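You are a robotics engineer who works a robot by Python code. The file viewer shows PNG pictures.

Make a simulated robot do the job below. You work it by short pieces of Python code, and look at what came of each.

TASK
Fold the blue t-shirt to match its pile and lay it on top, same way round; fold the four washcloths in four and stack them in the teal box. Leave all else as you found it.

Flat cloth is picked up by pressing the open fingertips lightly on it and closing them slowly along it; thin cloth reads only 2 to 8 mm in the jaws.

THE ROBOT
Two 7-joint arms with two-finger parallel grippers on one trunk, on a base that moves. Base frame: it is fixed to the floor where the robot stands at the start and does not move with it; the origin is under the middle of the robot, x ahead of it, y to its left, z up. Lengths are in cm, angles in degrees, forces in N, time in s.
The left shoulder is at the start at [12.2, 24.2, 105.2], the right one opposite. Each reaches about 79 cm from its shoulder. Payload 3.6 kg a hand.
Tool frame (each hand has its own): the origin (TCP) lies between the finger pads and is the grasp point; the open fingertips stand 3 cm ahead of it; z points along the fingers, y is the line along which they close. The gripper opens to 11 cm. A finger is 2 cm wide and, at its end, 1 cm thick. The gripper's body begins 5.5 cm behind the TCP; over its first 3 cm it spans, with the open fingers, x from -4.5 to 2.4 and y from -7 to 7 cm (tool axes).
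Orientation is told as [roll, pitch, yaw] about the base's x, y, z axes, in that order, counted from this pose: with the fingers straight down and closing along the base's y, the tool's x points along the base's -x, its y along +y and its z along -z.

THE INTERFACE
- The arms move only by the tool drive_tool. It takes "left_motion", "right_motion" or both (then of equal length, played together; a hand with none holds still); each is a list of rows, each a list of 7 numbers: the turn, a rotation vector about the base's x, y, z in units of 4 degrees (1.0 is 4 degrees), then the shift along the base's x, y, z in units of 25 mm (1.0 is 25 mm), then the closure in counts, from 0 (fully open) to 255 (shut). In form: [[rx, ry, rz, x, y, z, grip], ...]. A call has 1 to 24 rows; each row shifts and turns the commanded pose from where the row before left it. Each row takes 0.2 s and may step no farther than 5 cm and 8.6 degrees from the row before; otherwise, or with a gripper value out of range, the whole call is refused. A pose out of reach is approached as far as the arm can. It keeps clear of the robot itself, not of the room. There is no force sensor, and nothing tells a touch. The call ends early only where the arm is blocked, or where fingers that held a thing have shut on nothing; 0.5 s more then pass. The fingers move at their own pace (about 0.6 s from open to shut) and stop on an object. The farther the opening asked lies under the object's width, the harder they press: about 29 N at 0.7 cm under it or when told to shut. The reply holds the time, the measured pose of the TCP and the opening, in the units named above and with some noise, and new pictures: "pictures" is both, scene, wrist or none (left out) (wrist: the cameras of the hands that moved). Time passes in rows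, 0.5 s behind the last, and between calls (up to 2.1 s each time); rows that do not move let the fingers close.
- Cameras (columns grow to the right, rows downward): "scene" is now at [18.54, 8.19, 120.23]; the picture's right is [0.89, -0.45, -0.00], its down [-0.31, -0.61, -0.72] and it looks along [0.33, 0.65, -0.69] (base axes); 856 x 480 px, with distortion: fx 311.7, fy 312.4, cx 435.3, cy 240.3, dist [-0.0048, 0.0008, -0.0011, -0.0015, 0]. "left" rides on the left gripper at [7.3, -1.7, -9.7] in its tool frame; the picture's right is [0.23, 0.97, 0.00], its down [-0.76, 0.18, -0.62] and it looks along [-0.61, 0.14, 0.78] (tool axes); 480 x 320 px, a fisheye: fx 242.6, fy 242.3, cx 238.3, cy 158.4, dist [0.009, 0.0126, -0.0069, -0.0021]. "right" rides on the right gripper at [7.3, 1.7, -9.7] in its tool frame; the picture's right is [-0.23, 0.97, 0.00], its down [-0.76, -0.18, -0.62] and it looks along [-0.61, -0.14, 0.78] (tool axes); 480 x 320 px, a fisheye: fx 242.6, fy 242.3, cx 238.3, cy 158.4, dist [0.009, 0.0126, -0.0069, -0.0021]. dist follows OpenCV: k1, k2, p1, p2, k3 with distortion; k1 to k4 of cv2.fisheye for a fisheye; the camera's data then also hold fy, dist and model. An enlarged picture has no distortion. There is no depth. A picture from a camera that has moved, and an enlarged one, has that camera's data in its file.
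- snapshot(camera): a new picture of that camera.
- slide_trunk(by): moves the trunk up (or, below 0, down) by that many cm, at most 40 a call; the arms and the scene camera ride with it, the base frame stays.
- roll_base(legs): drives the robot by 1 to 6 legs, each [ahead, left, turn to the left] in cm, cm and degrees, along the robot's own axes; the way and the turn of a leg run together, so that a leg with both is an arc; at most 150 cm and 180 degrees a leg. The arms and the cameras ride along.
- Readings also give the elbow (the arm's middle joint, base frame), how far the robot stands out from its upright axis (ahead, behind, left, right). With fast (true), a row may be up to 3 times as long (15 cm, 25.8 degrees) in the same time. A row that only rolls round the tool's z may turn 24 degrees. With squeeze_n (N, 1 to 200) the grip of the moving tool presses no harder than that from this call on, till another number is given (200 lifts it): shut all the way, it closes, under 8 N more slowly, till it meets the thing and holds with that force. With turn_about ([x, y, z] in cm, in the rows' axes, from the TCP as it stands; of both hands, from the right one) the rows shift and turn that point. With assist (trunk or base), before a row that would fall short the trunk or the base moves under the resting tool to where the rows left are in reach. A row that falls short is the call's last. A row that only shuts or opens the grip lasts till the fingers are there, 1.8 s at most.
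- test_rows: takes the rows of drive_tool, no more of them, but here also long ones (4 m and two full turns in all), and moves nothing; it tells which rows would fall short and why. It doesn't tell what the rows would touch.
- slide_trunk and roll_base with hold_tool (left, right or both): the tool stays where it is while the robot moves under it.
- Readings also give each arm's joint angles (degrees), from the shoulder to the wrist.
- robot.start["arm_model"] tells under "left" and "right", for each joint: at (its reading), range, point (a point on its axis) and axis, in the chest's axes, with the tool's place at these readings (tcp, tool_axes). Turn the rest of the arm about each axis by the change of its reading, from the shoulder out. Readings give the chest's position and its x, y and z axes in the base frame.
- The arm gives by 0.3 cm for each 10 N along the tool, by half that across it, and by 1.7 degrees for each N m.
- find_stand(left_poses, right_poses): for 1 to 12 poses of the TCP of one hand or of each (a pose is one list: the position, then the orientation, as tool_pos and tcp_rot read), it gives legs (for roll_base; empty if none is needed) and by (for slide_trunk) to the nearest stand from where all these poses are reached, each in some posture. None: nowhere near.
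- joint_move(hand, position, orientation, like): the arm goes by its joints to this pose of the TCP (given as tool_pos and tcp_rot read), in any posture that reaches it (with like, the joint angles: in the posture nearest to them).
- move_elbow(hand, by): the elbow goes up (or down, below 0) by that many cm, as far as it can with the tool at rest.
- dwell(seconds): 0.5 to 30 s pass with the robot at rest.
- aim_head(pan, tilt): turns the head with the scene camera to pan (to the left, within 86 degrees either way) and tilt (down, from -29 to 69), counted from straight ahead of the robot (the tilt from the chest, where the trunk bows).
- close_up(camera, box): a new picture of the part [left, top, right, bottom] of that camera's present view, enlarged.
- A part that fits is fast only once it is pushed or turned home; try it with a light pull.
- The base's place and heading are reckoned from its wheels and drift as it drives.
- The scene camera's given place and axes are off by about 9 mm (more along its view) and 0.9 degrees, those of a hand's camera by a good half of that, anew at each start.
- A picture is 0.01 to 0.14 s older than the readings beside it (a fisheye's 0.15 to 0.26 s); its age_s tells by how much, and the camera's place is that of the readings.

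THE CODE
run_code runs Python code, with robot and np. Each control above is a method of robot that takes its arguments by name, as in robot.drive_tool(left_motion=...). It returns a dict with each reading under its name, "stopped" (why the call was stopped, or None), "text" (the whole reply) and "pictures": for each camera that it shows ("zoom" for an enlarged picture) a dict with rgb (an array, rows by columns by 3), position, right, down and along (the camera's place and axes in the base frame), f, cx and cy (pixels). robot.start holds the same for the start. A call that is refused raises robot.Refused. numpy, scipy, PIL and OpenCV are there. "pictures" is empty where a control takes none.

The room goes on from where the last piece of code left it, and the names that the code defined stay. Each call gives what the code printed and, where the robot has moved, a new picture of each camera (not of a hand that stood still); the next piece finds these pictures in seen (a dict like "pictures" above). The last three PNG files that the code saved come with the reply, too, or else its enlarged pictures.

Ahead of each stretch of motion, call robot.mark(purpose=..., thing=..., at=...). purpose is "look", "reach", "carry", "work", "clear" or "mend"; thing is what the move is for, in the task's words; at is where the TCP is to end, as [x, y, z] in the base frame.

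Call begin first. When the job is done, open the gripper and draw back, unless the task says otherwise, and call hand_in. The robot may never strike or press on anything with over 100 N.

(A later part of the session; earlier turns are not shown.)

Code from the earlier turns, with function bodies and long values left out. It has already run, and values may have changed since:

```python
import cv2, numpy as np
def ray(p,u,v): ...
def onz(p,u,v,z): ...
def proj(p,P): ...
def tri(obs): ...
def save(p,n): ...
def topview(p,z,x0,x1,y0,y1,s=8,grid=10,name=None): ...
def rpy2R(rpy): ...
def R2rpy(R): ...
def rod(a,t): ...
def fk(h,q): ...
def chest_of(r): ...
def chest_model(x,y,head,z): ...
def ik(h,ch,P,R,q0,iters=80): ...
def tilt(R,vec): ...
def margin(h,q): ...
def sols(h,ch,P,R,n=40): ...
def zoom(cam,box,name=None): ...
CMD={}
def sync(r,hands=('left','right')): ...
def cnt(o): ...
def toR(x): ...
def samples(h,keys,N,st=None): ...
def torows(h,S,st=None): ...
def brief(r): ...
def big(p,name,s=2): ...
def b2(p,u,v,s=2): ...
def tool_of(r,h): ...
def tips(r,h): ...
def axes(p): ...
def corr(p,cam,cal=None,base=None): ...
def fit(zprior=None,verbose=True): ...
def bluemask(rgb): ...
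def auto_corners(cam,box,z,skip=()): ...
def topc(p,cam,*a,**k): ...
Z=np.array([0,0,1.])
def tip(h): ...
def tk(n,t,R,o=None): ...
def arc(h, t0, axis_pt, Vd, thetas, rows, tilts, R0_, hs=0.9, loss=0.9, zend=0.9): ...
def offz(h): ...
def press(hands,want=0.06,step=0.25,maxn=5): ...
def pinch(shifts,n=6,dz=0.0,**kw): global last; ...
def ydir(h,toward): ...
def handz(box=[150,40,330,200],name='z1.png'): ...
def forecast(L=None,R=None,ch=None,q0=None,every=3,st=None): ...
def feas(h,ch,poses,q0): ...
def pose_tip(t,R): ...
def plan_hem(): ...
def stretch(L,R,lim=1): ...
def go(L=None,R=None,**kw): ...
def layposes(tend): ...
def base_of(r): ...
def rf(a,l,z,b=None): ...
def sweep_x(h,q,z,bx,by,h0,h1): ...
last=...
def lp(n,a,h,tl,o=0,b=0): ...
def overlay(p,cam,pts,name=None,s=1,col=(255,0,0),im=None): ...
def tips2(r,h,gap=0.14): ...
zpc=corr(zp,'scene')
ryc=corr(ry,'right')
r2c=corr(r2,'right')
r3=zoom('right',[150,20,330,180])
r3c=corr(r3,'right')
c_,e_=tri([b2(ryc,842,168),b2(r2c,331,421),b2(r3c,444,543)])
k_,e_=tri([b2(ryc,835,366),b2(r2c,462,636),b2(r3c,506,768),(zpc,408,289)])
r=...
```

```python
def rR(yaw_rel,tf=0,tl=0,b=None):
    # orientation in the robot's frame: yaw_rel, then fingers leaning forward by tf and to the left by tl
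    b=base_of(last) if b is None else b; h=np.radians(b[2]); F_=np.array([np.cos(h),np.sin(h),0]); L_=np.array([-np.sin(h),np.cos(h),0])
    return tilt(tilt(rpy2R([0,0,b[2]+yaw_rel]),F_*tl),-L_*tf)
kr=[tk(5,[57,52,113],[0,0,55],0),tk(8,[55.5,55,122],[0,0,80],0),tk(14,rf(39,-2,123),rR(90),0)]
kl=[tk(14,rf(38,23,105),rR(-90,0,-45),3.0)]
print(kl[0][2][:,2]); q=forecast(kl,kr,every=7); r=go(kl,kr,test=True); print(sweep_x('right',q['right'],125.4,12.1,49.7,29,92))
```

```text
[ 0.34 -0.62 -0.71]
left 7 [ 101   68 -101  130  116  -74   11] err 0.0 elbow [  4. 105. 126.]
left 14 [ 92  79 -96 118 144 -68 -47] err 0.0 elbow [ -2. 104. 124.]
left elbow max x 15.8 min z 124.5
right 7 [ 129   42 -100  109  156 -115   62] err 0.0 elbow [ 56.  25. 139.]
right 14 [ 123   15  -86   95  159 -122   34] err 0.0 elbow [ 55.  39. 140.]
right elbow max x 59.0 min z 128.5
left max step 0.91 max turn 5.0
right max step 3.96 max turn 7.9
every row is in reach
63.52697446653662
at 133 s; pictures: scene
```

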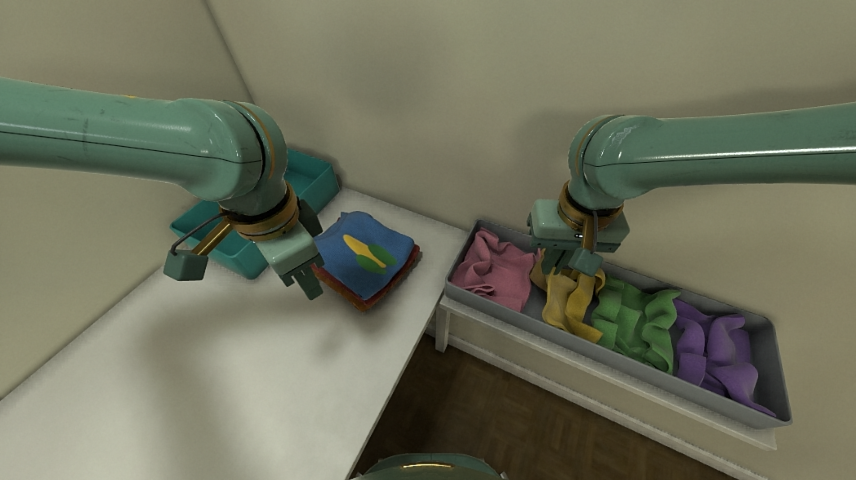

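```python
r=go(kl,kr)
Hs=dict(scene=zoom('scene',[300,130,620,400],'z1.png'),left=zoom('left',[60,0,420,240],'z2.png'))
```

```text
t 136.4 stopped None
  left [33.27, 90.09, 107.09] [0.0, -45.1, -61.1] open 3.16 off [ 0.02  0.02 -0.03] 0.1 q [91, 80, -95, 118, 144, -68, -47] elb [-2, 104, 124]
  right [47.11, 66.87, 125.95] [-0.2, 0.1, 119.3] open 0.27 off [-0.12  0.06 -0.05] 0.5 q [123, 15, -87, 95, 159, -121, 34] elb [55, 40, 140]
at 137 s; pictures: scene, right, left, z1.png, z2.png
```

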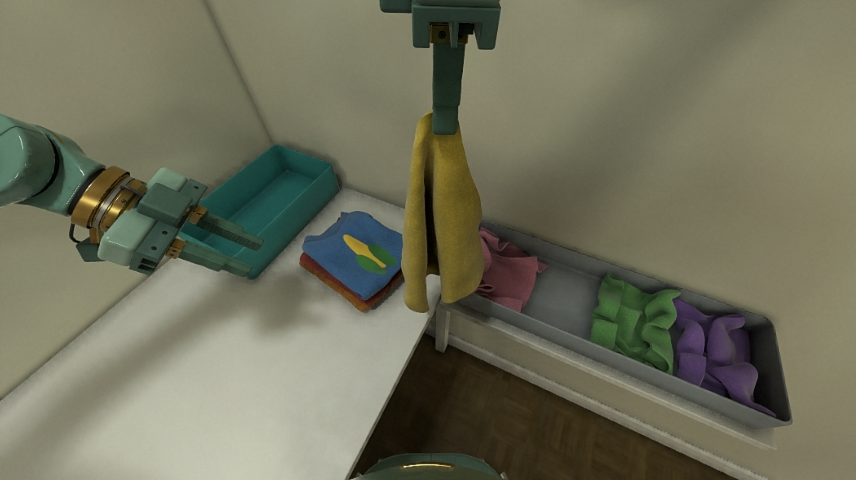

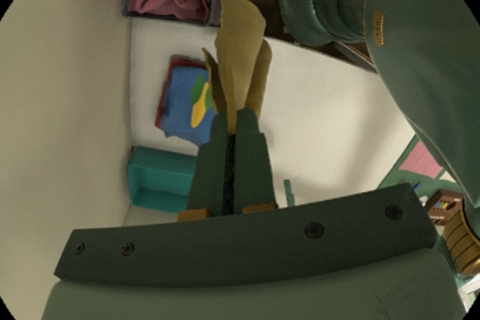

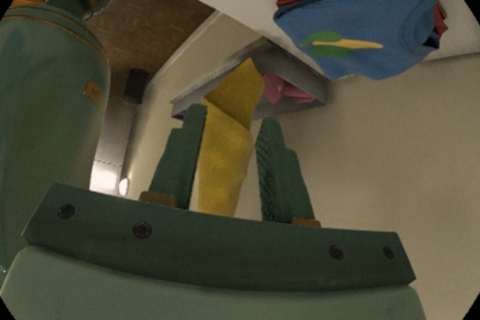

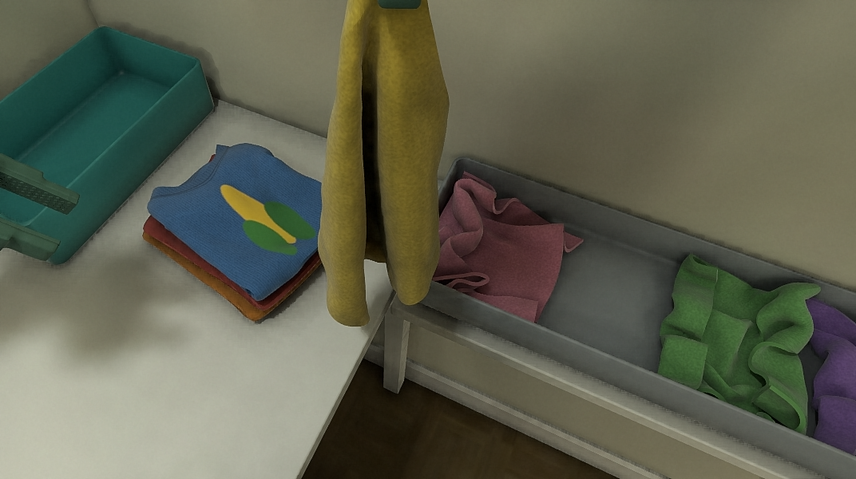

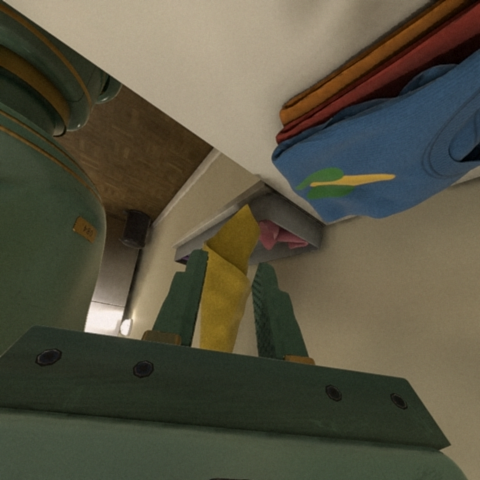

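```python
lc=corr(Hs['left'],'left'); o,d=ray(lc,248,205); t_=tip('right'); s=((t_-o)[:2]@d[:2])/(d[:2]@d[:2]); low=o+s*d; print('lowest',low,'hang',t_[2]-low[2])
if low[2]>89.5:
    r=robot.roll_base(legs=[[0,0,62]]); last=r; sync(r); brief(r); print(r['robot x, y, heading'])
    Hs=dict(scene=zoom('scene',[340,90,540,330],'z1.png'),left=zoom('left',[140,30,330,230]),right=zoom('right',[140,0,330,160])); big(Hs['left'],'z2.png'); big(Hs['right'],'z3.png')
```

```text
lowest [49.02 68.08 84.83] hang 38.1708746517686
at 137 s; pictures: none, as the robot has not moved
```

```python
r=robot.slide_trunk(by=5)
r=robot.roll_base(legs=[[0,0,62]]); last=r; sync(r); brief(r); print(r['robot x, y, heading'],r['chest position'])
Hs=dict(scene=zoom('scene',[340,90,540,330],'z1.png'),left=zoom('left',[140,30,330,230]),right=zoom('right',[140,0,330,160])); big(Hs['left'],'z2.png'); big(Hs['right'],'z3.png')
```

```text
t 143.1 stopped None
  left [-15.51, 85.87, 112.07] [0.0, -45.0, 4.2] open 3.16 off [0. 0. 0.] 0.0 q [55, 76, -55, 116, 140, -77, -38] elb [-42, 59, 125]
  right [11.44, 88.66, 131.01] [-0.1, 0.1, -176.0] open 0.27 off [0. 0. 0.] 0.0 q [127, 15, -94, 93, 160, -114, 25] elb [39, 82, 147]
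[11.65, 49.97, 93.8] [11.96, 52.05, 130.31]
at 143 s; pictures: scene, right, left, z1.png, z2.png, z3.png
```

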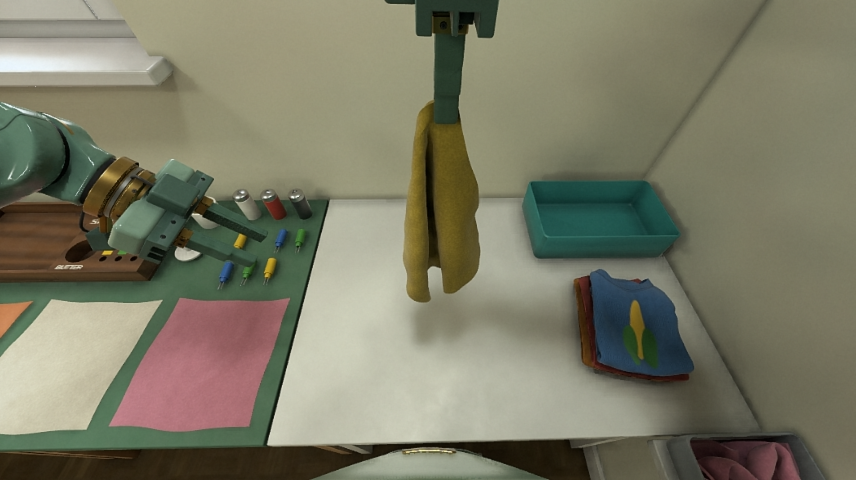

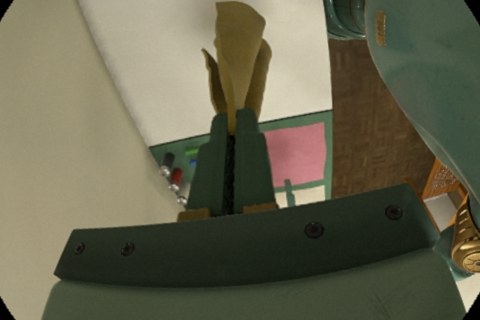

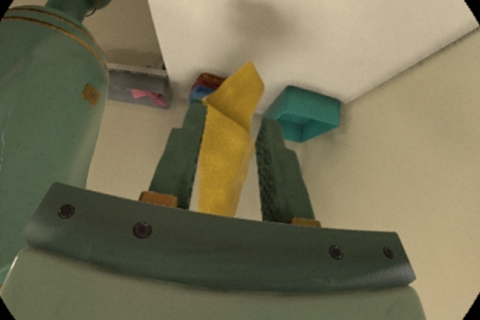

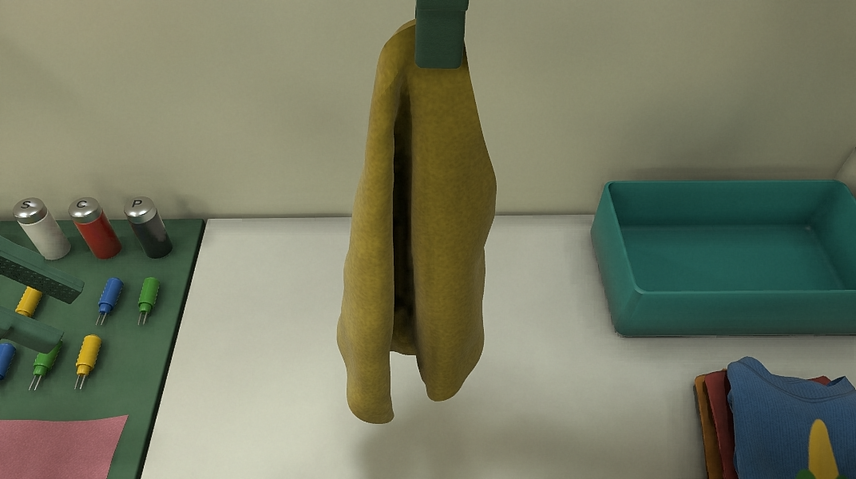

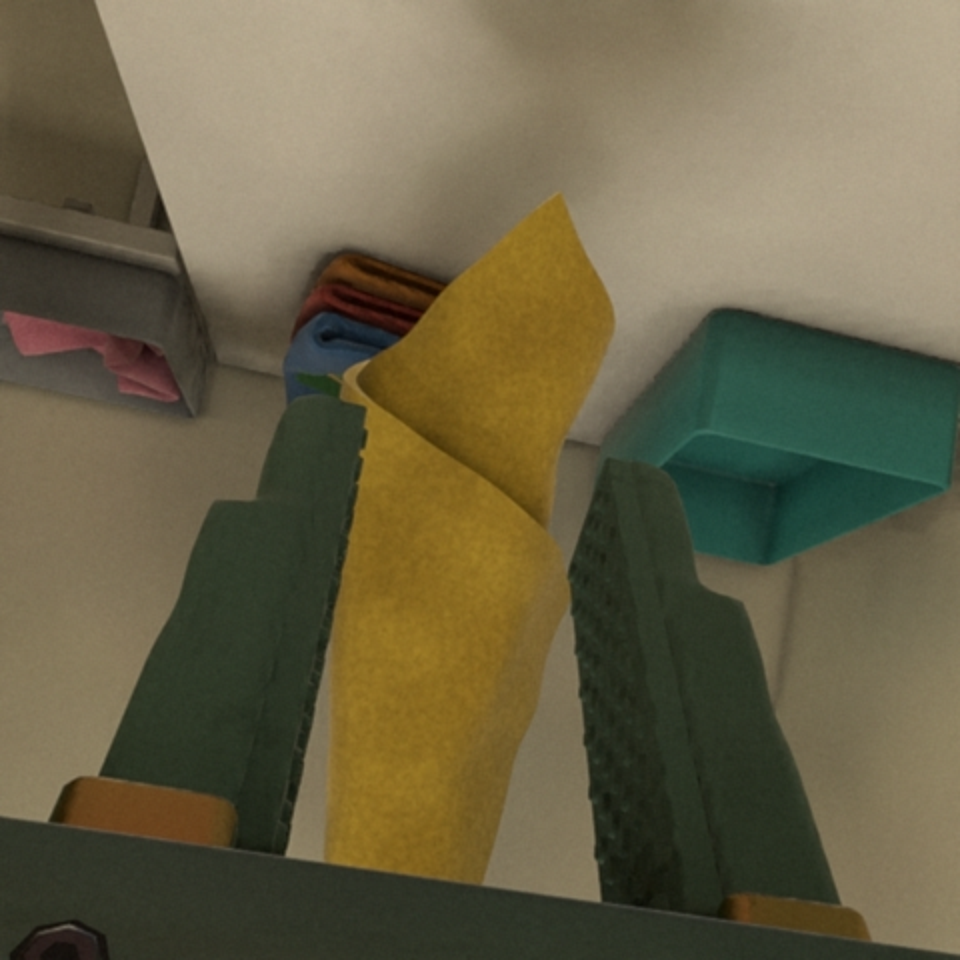

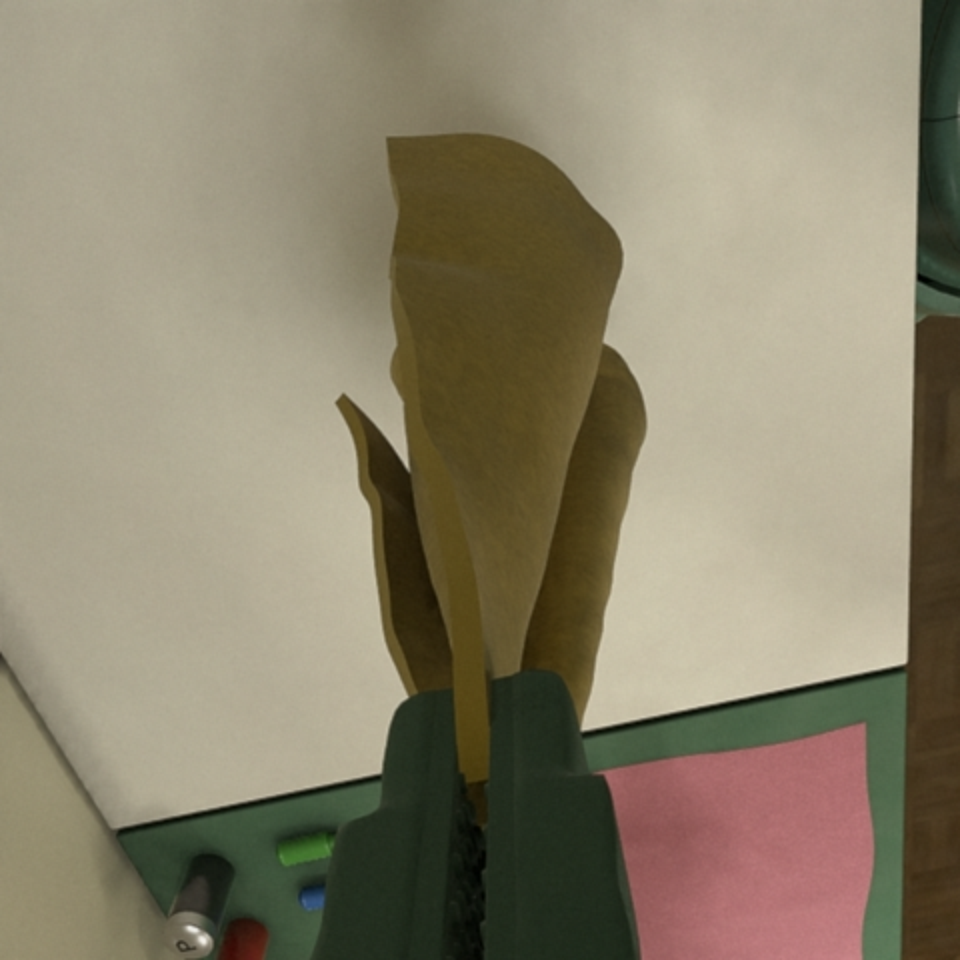

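```python
rc=corr(Hs['right'],'right'); lc=corr(Hs['left'],'left'); sc=corr(Hs['scene'],'scene'); tR=tip('right'); print('tip',tR)
for nm,(u,v) in dict(B=(339,399),B2=(388,137),mid=(410,470)).items():
    for z in (106,103,100):
        X=onz(*b2(rc,u,v),z); print(nm,X,'dist',round(np.linalg.norm(X-tR),1),'left px',proj(lc,X)*2,'scene px',proj(sc,X))
print('left wing bottom',tri([b2(lc,352,368),(sc,372,422)]))
print('silh',tri([b2(lc,568,595),b2(rc,339,399)]))
```

```text
tip [ 11.44  88.67 128.01]
B [ 11.46  94.16 106.  ] dist 22.7 left px [[565.82 587.12]] scene px [[432.34 274.39]]
B [ 10.78  94.77 103.  ] dist 25.8 left px [[596.6  513.94]] scene px [[423.79 291.23]]
B [ 10.1   95.38 100.  ] dist 28.8 left px [[627.57 440.32]] scene px [[416.09 306.37]]
B2 [ 17.82  90.91 106.  ] dist 23.0 left px [[457.71 593.87]] scene px [[513.83 311.05]]
B2 [ 17.68  91.24 103.  ] dist 25.9 left px [[476.01 530.71]] scene px [[507.37 329.8 ]]
B2 [ 17.55  91.57 100.  ] dist 28.8 left px [[494.03 468.53]] scene px [[501.54 346.7 ]]
mid [  8.88  92.41 106.  ] dist 22.5 left px [[540.4  567.77]] scene px [[398.35 290.15]]
mid [  7.98  92.87 103.  ] dist 25.6 left px [[571.26 486.62]] scene px [[388.61 307.8 ]]
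mid [  7.07  93.32 100.  ] dist 28.7 left px [[602.73 403.84]] scene px [[379.83 323.7 ]]
left wing bottom (array([  7.43,  84.05, 100.57]), [0.3, 0.3])
silh (array([ 11.5 ,  94.2 , 106.25]), [0.09, 0.09])
at 143 s; pictures: none, as the robot has not moved
```

```python
robot.mark(purpose='reach',thing='yellow washcloth, second corner',at=[7,85,108])
pR=CMD['right']['p'].copy()
kr=[(8,pR+[0,1,0],[0,0,184+67],0),(16,pR+[0,2,0],[0,0,184+135],0)]
kl=[tk(16,[-1,86.5,108],rR(-90,0,-45),3.0)]
q=forecast(kl,kr,every=16); r=go(kl,kr,test=True)
if 'every row is in reach' in r['text']:
    r=go(kl,kr)
    Hs=dict(scene=zoom('scene',[320,120,540,330],'z1.png'),left=zoom('left',[140,30,330,230]),right=zoom('right',[140,0,330,160])); big(Hs['left'],'z2.png'); big(Hs['right'],'z3.png')
```

```text
left 16 [ 59  58 -62 123 118 -70 -17] err 0.0 elbow [-38.  67. 121.]
left elbow max x -38.4 min z 120.6
right 16 [ 108   12  -72   88  162 -145  -86] err 0.0 elbow [ 38.  86. 139.]
right elbow max x 39.4 min z 138.9
left max step 0.99 max turn 0.0
right max step 0.14 max turn 8.3
every row is in reach
t 148.1 stopped None
  left [-3.09, 86.41, 110.1] [-0.2, -45.3, 4.2] open 3.16 off [ 0.03  0.05 -0.02] 0.4 q [58, 58, -61, 123, 118, -70, -17] elb [-38, 67, 120]
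  right [11.52, 90.74, 130.94] [0.0, -0.1, -41.1] open 0.27 off [ 0.08  0.08 -0.07] 0.1 q [112, 13, -77, 88, 160, -136, -94] elb [38, 85, 141]
at 148 s; pictures: scene, right, left, z1.png, z2.png, z3.png
```

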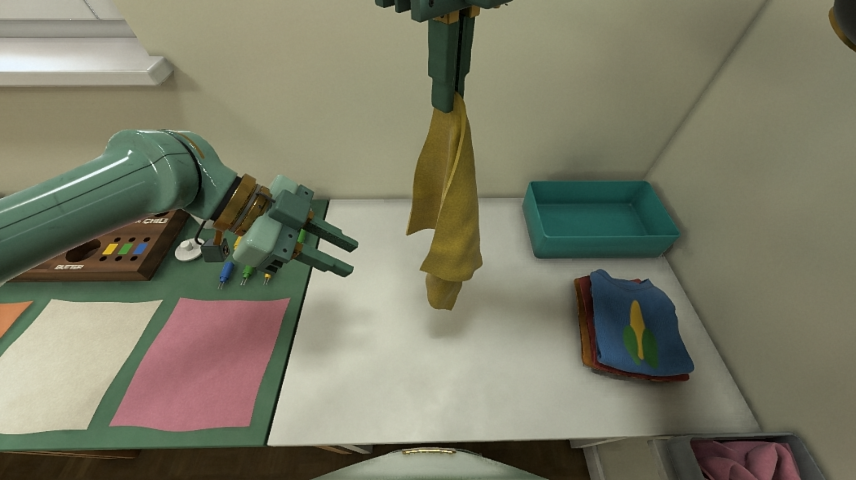

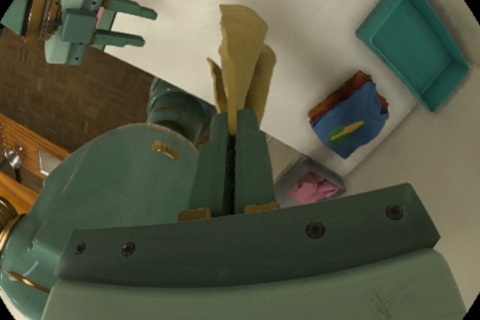

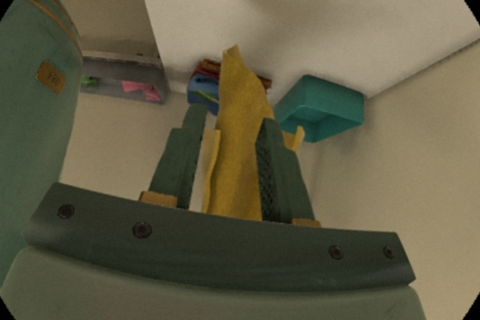

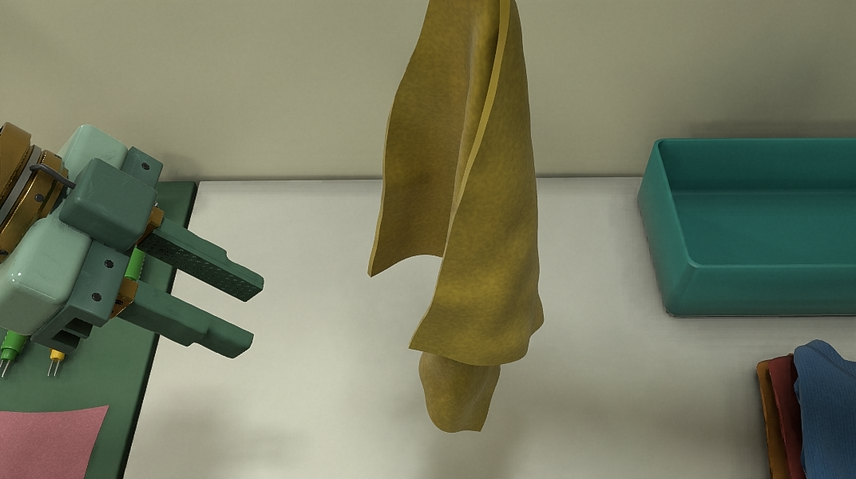

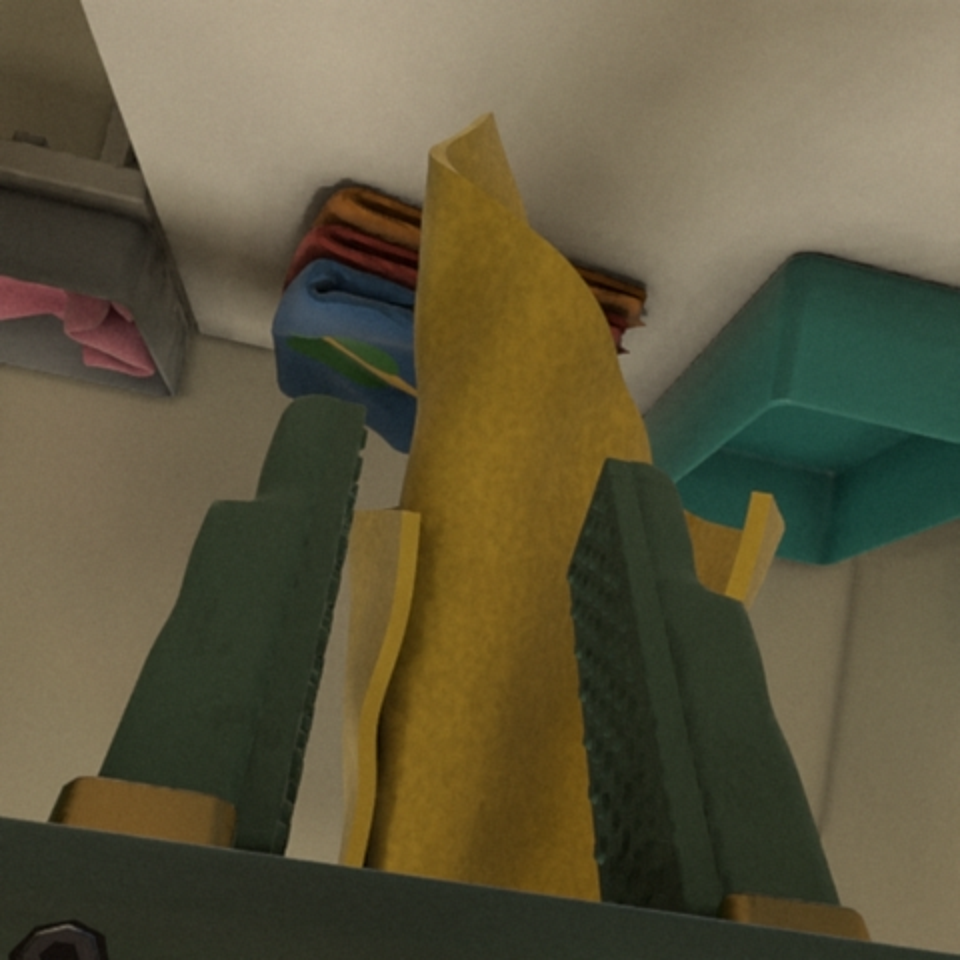

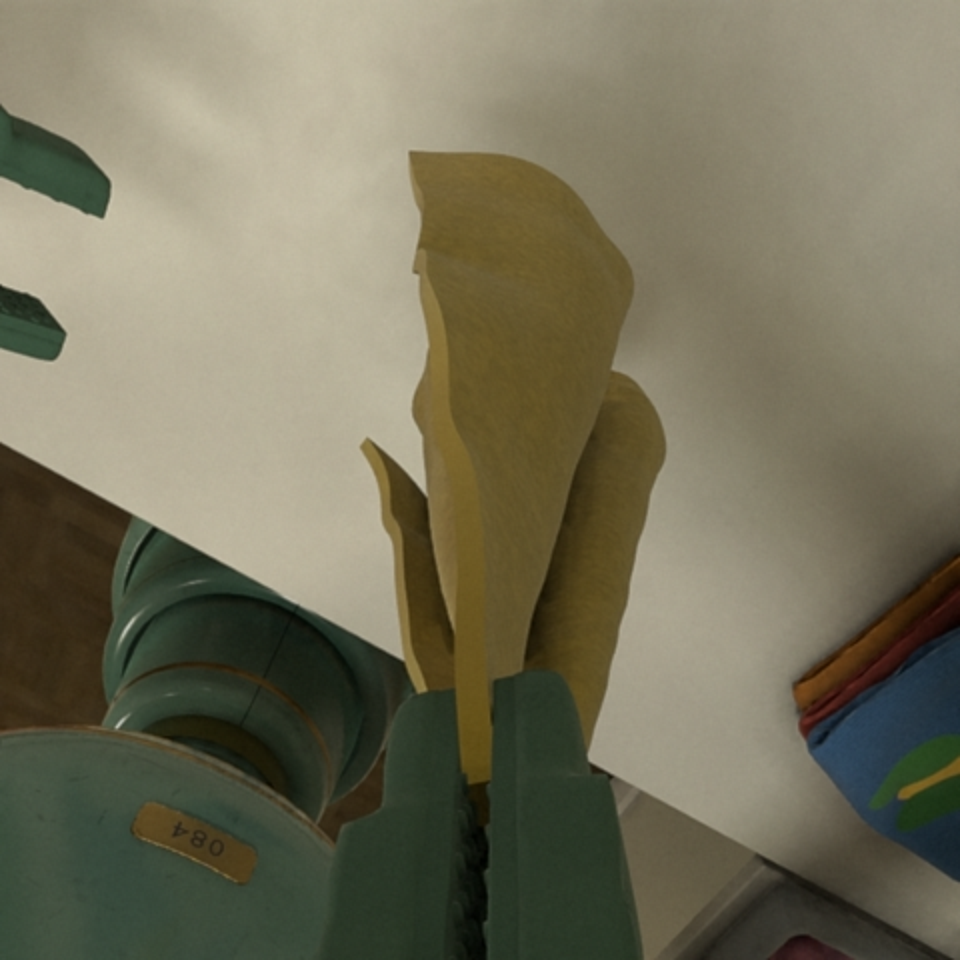

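```python
rc=corr(Hs['right'],'right'); lc=corr(Hs['left'],'left'); sc=corr(Hs['scene'],'scene'); tR=tip('right')
B,e=tri([(sc,410,348),b2(lc,411,511),b2(rc,364,443)]); print(B,e,np.linalg.norm(B-tR))
B2,e=tri([(sc,370,275),b2(lc,761,493),b2(rc,410,152)]); print(B2,e,np.linalg.norm(B2-tR))
C_,e=tri([(sc,481,431),b2(lc,492,113)]); print(C_,e,np.linalg.norm(C_-tR))
print('bottom edge on',onz(sc,450,360,B[2]-0.5),onz(*b2(rc,420,490),B[2]))
F_=rf(1,0,0)-rf(0,0,0); L_=rf(0,1,0)-rf(0,0,0)
Rg=rR(-90,0,-72); g=B-2.2*L_+1.0*Z-0.3*F_
kl=[tk(6,g-4.5*Rg[:,2],Rg,3.0),tk(10,g,Rg,3.0)]
forecast(kl,None,every=5); r=go(kl,None,test=True)
```

```text
[  9.09  86.2  105.85] [0.39, 0.46, 0.14] 22.72390262226372
[  5.87  93.42 104.31] [0.82, 0.68, 0.44] 24.49812515940393
[14.18 87.2  91.84] [0.24, 0.24] 36.440733544062965
bottom edge on [ 11.56  85.33 105.35] [ 11.53  85.84 105.85]
left 5 [ 41  52 -54 120 122 -50 -40] err 0.0 elbow [-36.  65. 114.]
left 10 [ 40  42 -58 117 113 -45 -39] err 0.0 elbow [-32.  67. 111.]
left elbow max x -32.5 min z 111.3
left max step 1.62 max turn 5.5
every row is in reach
at 150 s; pictures: scene
```

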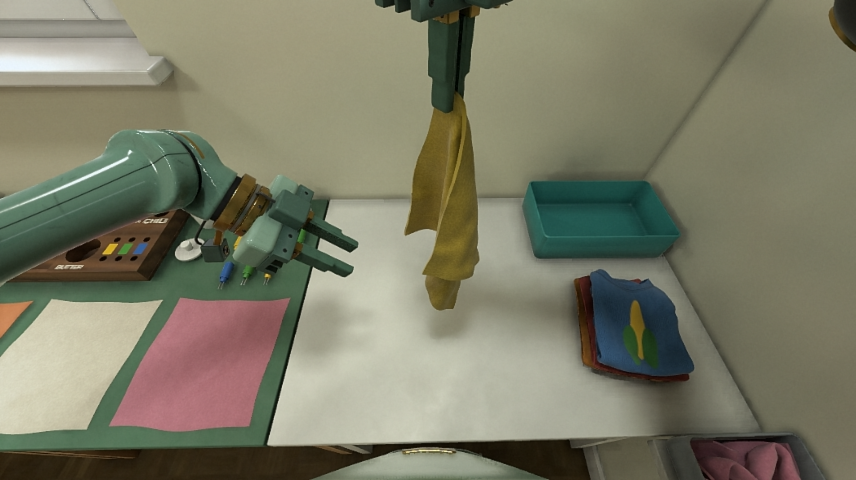

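```python
g=g+np.array([0.2,-0.2,0])
kl=[tk(6,g-4.5*Rg[:,2],Rg,3.0),tk(10,g,Rg,3.0)]
r=go(kl,None)
zoom('scene',[370,200,510,320],'z1.png'); zoom('left',[140,30,330,230],'z2.png'); zoom('right',[140,0,330,160],'z3.png');
```

```text
t 152.2 stopped None
  left [8.68, 85.73, 107.73] [-0.9, -72.1, 4.5] open 3.16 off [ 0.02  0.07 -0.05] 0.3 q [41, 42, -59, 117, 112, -44, -38] elb [-33, 67, 112]
  right [11.52, 90.73, 130.95] [0.0, -0.1, -41.2] open 0.27 off [ 0.08  0.07 -0.06] 0.2 q [112, 13, -77, 88, 160, -136, -94] elb [38, 85, 141]
at 153 s; pictures: scene, left, z1.png, z2.png, z3.png
```

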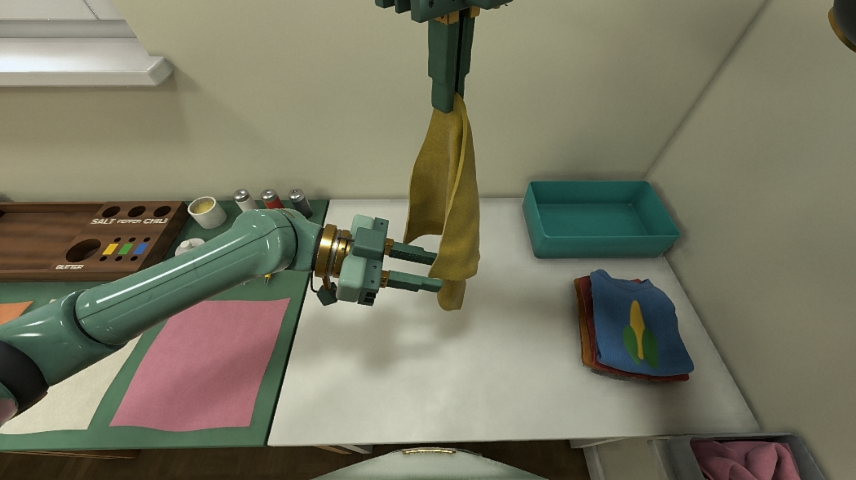

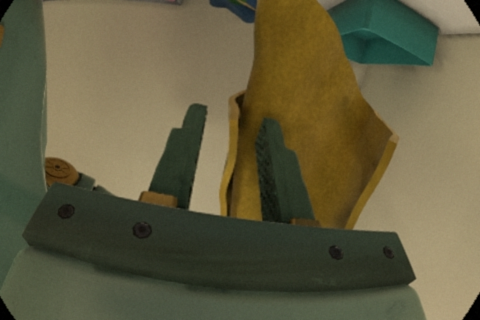

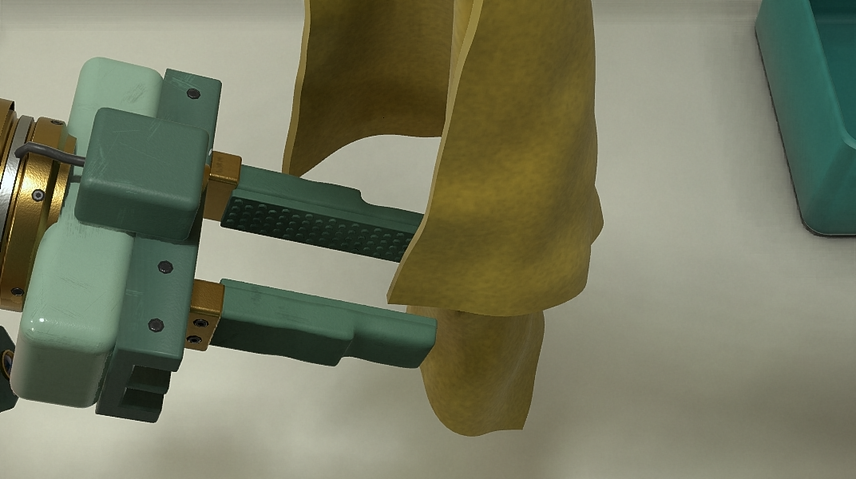

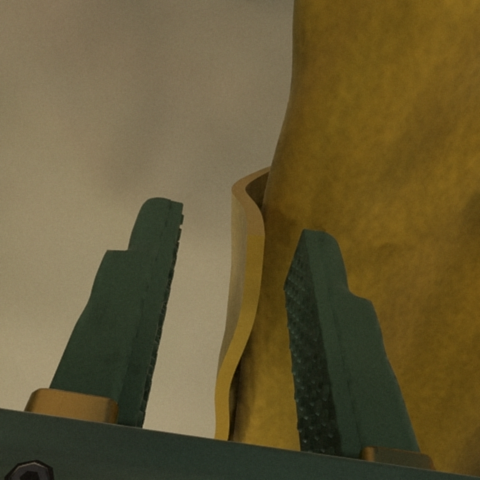

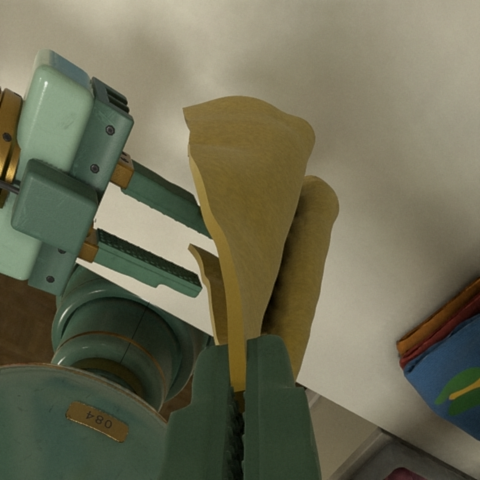

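```python
r=pinch({'left':0.7*Rg[:,2]+0.2*F_},n=2)
if r['left_opening']>0.12:
    robot.mark(purpose='work',thing='yellow washcloth, spread it out',at=rf(48,-11,113).tolist())
    kl=[tk(8,rf(42,4.5,107.5),rR(-90,0,-38),0),tk(16,rf(48,11,110),rR(-90),0)]
    kr=[tk(8,rf(44,-7.5,120),rR(158),0),tk(16,rf(48,-11,110),rR(90),0)]
    forecast(kl,kr,every=16); r=go(kl,kr,test=True)
    if 'every row is in reach' in r['text']:
        r=go(kl,kr); zoom('scene',[290,130,580,340],'z1.png'); handz([120,0,360,220],'z2.png')
```

```text
t 155.6 stopped None
  left [9.32, 85.85, 107.52] [-1.0, -72.0, 4.6] open 0.29 off [ 0.01 -0.05 -0.04] 0.3 q [41, 41, -60, 117, 111, -44, -38] elb [-32, 68, 111]
  right [11.52, 90.74, 130.95] [0.0, -0.1, -41.2] open 0.27 off [ 0.08  0.08 -0.06] 0.2 q [112, 13, -77, 88, 160, -136, -94] elb [38, 85, 141]
left 16 [  96   28  -90   92  128 -111   11] err 0.0 elbow [-26.  80. 131.]
left elbow max x -26.2 min z 112.0
right 16 [ 110   24 -110   91  132  -92    0] err 0.0 elbow [ 44.  85. 138.]
right elbow max x 44.5 min z 137.5
left max step 1.26 max turn 4.7
right max step 1.58 max turn 8.3
every row is in reach
t 160.0 stopped None
  left [-2.47, 97.13, 113.04] [0.2, 0.1, 3.8] open 0.29 off [ 0.04 -0.01  0.04] 0.2 q [96, 28, -90, 93, 128, -111, 11] elb [-26, 80, 131]
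  right [19.48, 98.67, 113.0] [-0.3, 0.1, -176.1] open 0.27 off [0.04 0.08 0.  ] 0.3 q [110, 24, -109, 92, 132, -93, 1] elb [44, 85, 138]
at 160 s; pictures: scene, right, left, z1.png, z2.png
```

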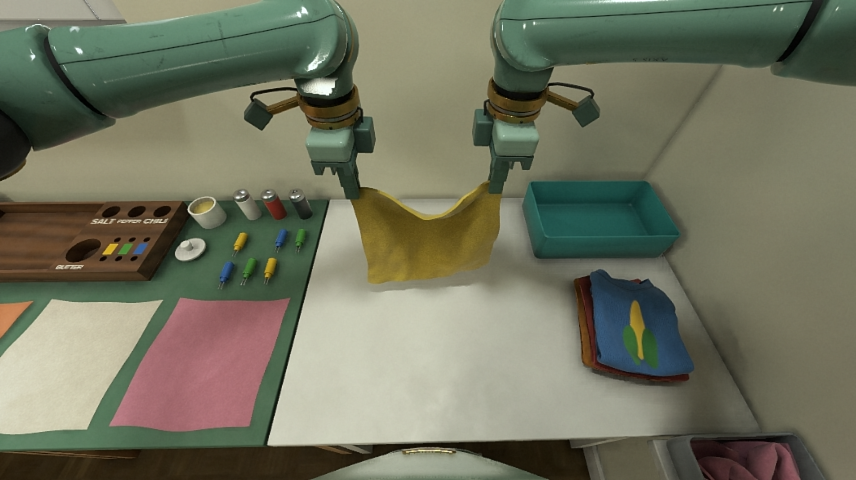

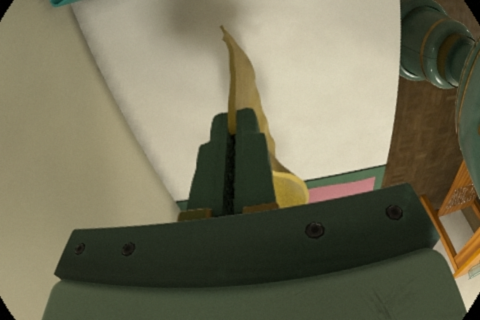

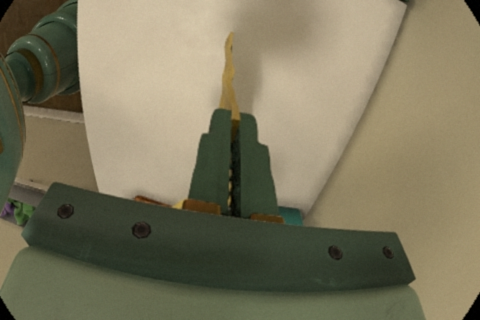

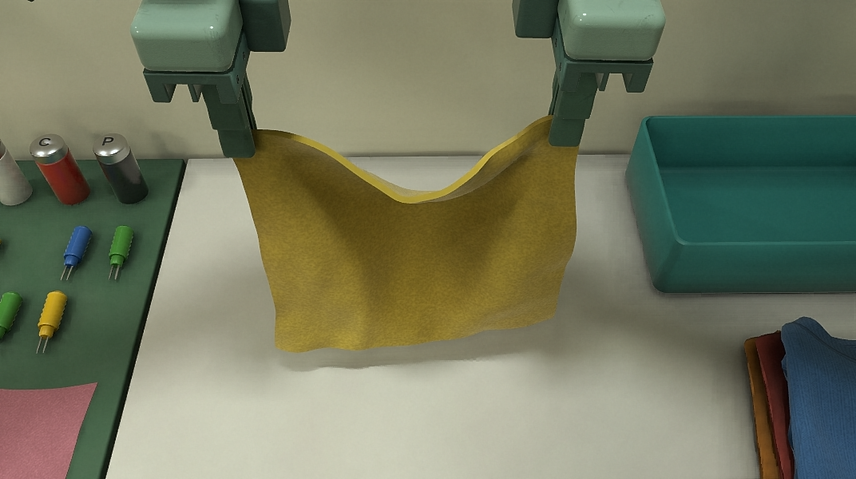

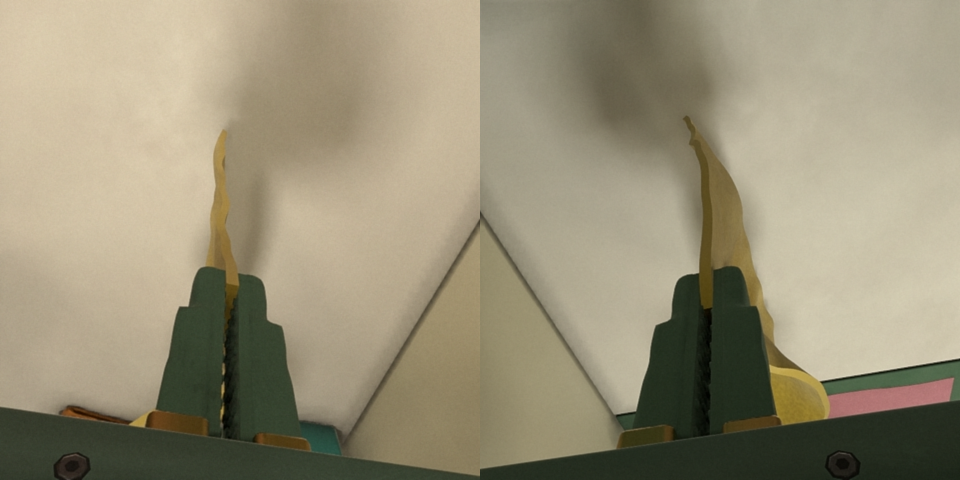

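```python
p=zoom('scene',[290,130,580,340]); a,b=handz([120,0,360,220],'z2.png'); pc=corr(p,'scene'); ac=corr(a,'left'); bc=corr(b,'right')
BL,e1=tri([(pc,276,350),(ac,224,130)]); BR,e2=tri([(pc,556,317),(bc,206,116)]); print(BL,e1,BR,e2,np.linalg.norm(BL-BR))
print(tip('left')-BL,tip('right')-BR)
print('sag',tri([(pc,412,200),(bc,347,405)]))
save(p,'z1.png')
```

```text
[-4.2  95.78 83.77] [0.15, 0.15] [ 22.31 100.88  84.56] [0.58, 0.58] 26.998484042432732
[ 1.69  1.36 26.23] [-2.86 -2.28 25.44]
sag (array([  9.48,  93.99, 108.16]), [0.23, 0.23])
at 162 s; pictures: z2.png, z1.png
```

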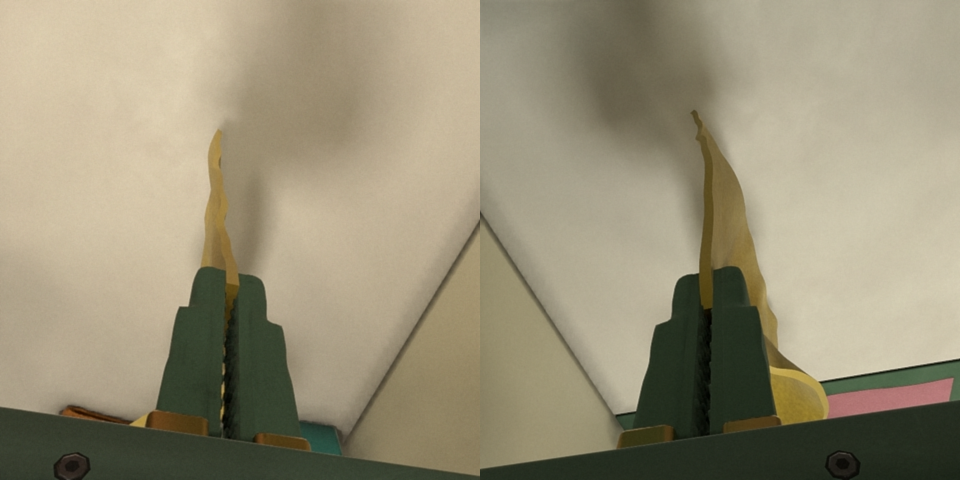

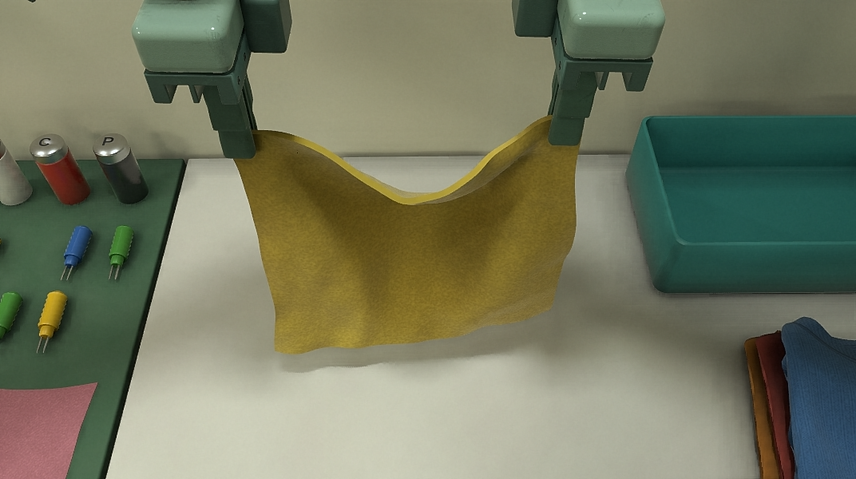

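```python
TZ=80.0
def two(n,a,h,w,tf=0,o=0,l0=0,dl=(0,0),b=None):
    return tk(n,rf(a+dl[0],l0+w/2,TZ+0.3+h,b),rR(-90,tf,0,b),o), tk(n,rf(a+dl[1],l0-w/2,TZ-0.1+h,b),rR(90,tf,0,b),o)
def both(ks): return [k[0] for k in ks],[k[1] for k in ks]
robot.mark(purpose='work',thing='yellow washcloth, lay it down and fold it in half',at=rf(42,-12.3,84).tolist())
kl,kr=both([two(4,48,28.5,24.7),two(6,45.5,25.3,24.7),two(9,39.5,20,24.7),two(12,33,15,24.7),two(15,28.5,11.5,24.7)])
forecast(kl,kr,every=15); r=go(kl,kr,test=True)
if 'every row is in reach' in r['text']:
    r=go(kl,kr); p=zoom('scene',[270,230,600,450],'z1.png'); topc(p,'scene',80.3,-15,35,68,108,s=16,grid=2,name='t1.png')
```

```text
left 15 [  71   38 -102  128   89  -98   34] err 0.0 elbow [-31.  75. 120.]
left elbow max x -26.3 min z 119.6
right 15 [  90   29 -124  127   86  -76   36] err 0.0 elbow [ 47.  85. 127.]
right elbow max x 47.7 min z 126.9
left max step 2.85 max turn 0.0
right max step 2.85 max turn 0.0
every row is in reach
t 165.9 stopped None
  left [-2.49, 77.54, 94.77] [-0.3, -0.1, 3.7] open 0.29 off [ 0.07 -0.05 -0.03] 0.3 q [72, 38, -103, 128, 90, -97, 34] elb [-31, 76, 120]
  right [22.08, 79.21, 94.38] [-0.1, -0.1, -176.1] open 0.27 off [-0.   -0.02 -0.02] 0.2 q [90, 29, -124, 127, 86, -76, 36] elb [47, 85, 127]
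at 166 s; pictures: scene, right, left, z1.png, t1.png
```

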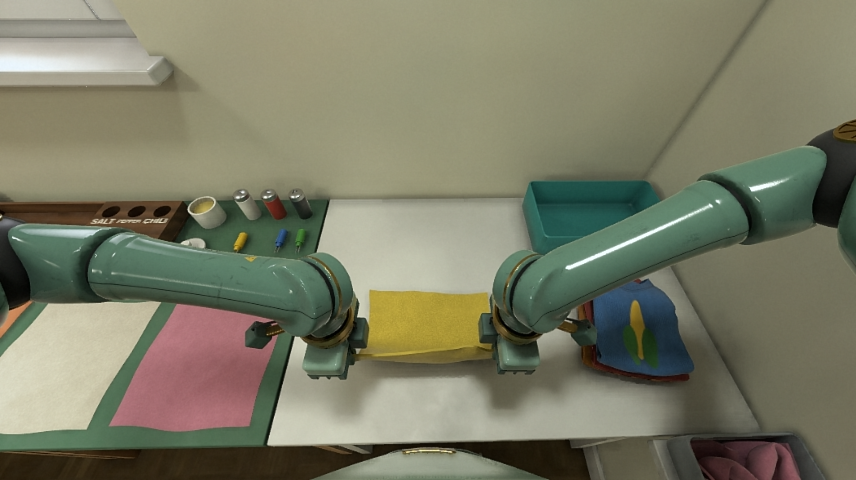

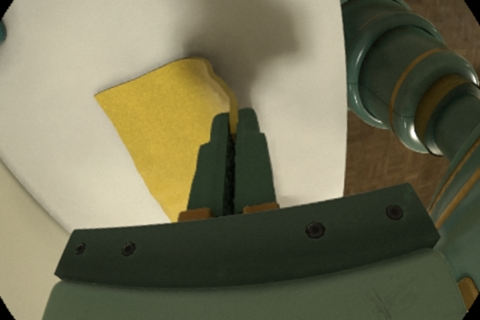

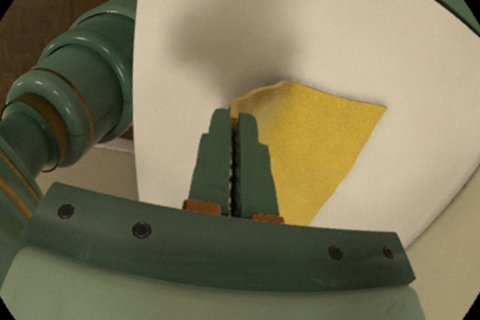

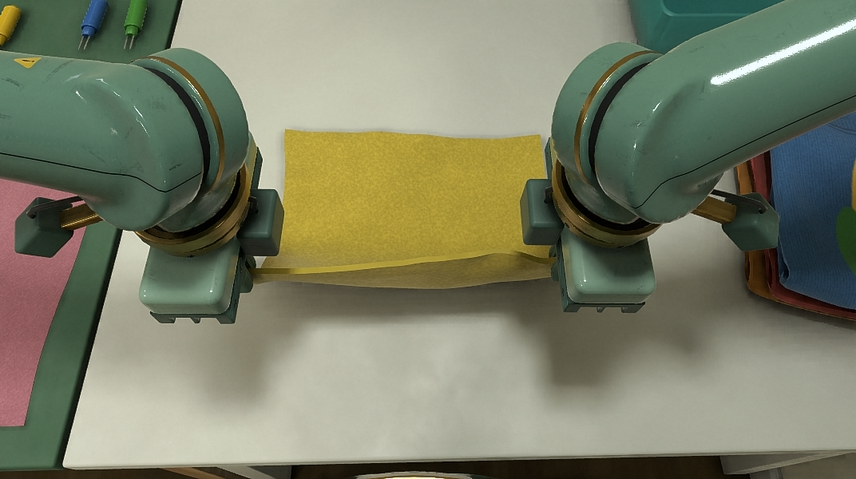

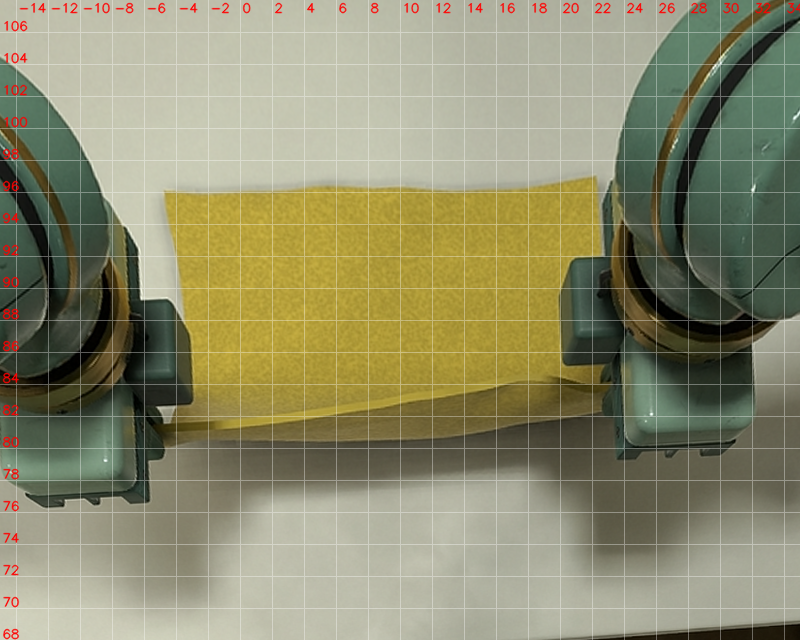

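```python
def cmask(rgb,col):
    hsv=cv2.cvtColor(np.ascontiguousarray(rgb),cv2.COLOR_RGB2HSV).astype(int); H,S,Vv=hsv[...,0],hsv[...,1],hsv[...,2]
    if col=='yellow': m=(H>=17)&(H<=32)&(S>135)
    if col=='pink': m=((H>=160)|(H<=6))&(S>60)
    if col=='green': m=(H>=38)&(H<=66)&(S>95)&(Vv>55)
    if col=='purple': m=(H>=125)&(H<=160)&(S>45)
    return cv2.morphologyEx(m.astype(np.uint8),cv2.MORPH_OPEN,np.ones((3,3),np.uint8))
def extreme(p,cam,col,z,d,near,rad=4):
    pc=corr(p,cam); m=cmask(p['rgb'],col); cs,_=cv2.findContours(m,cv2.RETR_EXTERNAL,cv2.CHAIN_APPROX_NONE)
    c=np.concatenate([k[:,0] for k in cs if len(k)>40]); W=np.array([onz(pc,u,v,z) for u,v in c])
    ok=np.linalg.norm(W[:,:2]-np.array(near)[:2],axis=1)<rad
    return W[ok][np.argmax(W[ok,:2]@np.array(d)[:2])] if ok.any() else None
a=zoom('left',[240,20,440,220]); b=zoom('right',[40,20,240,220])
cL=extreme(a,'left','yellow',80.6,F_+L_,[-4.7,96]); cR=extreme(b,'right','yellow',80.2,F_-L_,[22.2,96.9]); print(cL,cR)
def foldover(cL,cR,bl,br,n0=0,tend=25):
    # bl, br: grip's distance from the side edge and from the top edge
    e=(cL-cR); e[2]=0; e/=np.linalg.norm(e); f=np.cross(e,Z); yaw=np.degrees(np.arctan2(f[1],f[0])); out=[]
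    for h,c,(sd,dp),sg,z0 in (('left',cL,bl,-1,TZ+0.3),('right',cR,br,1,TZ-0.1)):
        end=c+sg*sd*e-dp*f; end[2]=z0; t0=tip(h); lat0=(t0-end)@e; ks=[]
        for n,back,hh,s in ((3,11.5,11.3,0.3),(6,5.2,8.2,0.65),(8,1.8,4.4,0.9),(11,0,1.5,1)):
            ks.append(tk(n0+n,end-back*f+hh*Z+lat0*(1-s)*e,tilt(rpy2R([0,0,yaw+sg*90]),e*tend*s),0))
        out.append(ks)
    return out[0],out[1],f,e
kl,kr,fF,fE=foldover(cL,cR,(1.1,1.5),(1.5,2.0))
print(kl[-1][2][:,2]); forecast(kl,kr,every=11); r=go(kl,kr,test=True)
if 'every row is in reach' in r['text'] and np.linalg.norm(cL[:2]-[-4.7,96])<1 and np.linalg.norm(cR[:2]-[22.2,96.9])<1:
    r=go(kl,kr); p=zoom('scene',[300,240,560,400],'z1.png'); handz([120,0,360,200],'z2.png')
```

```text
[-4.29 95.9  80.6 ] [22.54 96.79 80.2 ]
[ 0.01 -0.42 -0.91]
left 11 [  65    3  -92   32  122 -104  -31] err 0.0 elbow [-13.  80. 115.]
left elbow max x -13.0 min z 115.1
right 11 [  70    6 -112   40  136  -92  -29] err 0.0 elbow [ 35.  84. 117.]
right elbow max x 47.2 min z 116.9
left max step 2.89 max turn 3.3
right max step 2.89 max turn 3.3
every row is in reach
t 169.0 stopped None
  left [-3.07, 95.69, 84.48] [-24.9, 0.1, 1.9] open 0.27 off [ 0.11 -0.01 -0.04] 0.1 q [65, 4, -92, 32, 121, -104, -30] elb [-13, 80, 115]
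  right [21.11, 95.98, 84.07] [24.7, 0.1, -178.0] open 0.27 off [ 0.04 -0.03 -0.05] 0.3 q [70, 7, -110, 41, 134, -93, -28] elb [35, 84, 117]
at 169 s; pictures: scene, right, left, z1.png, z2.png
```

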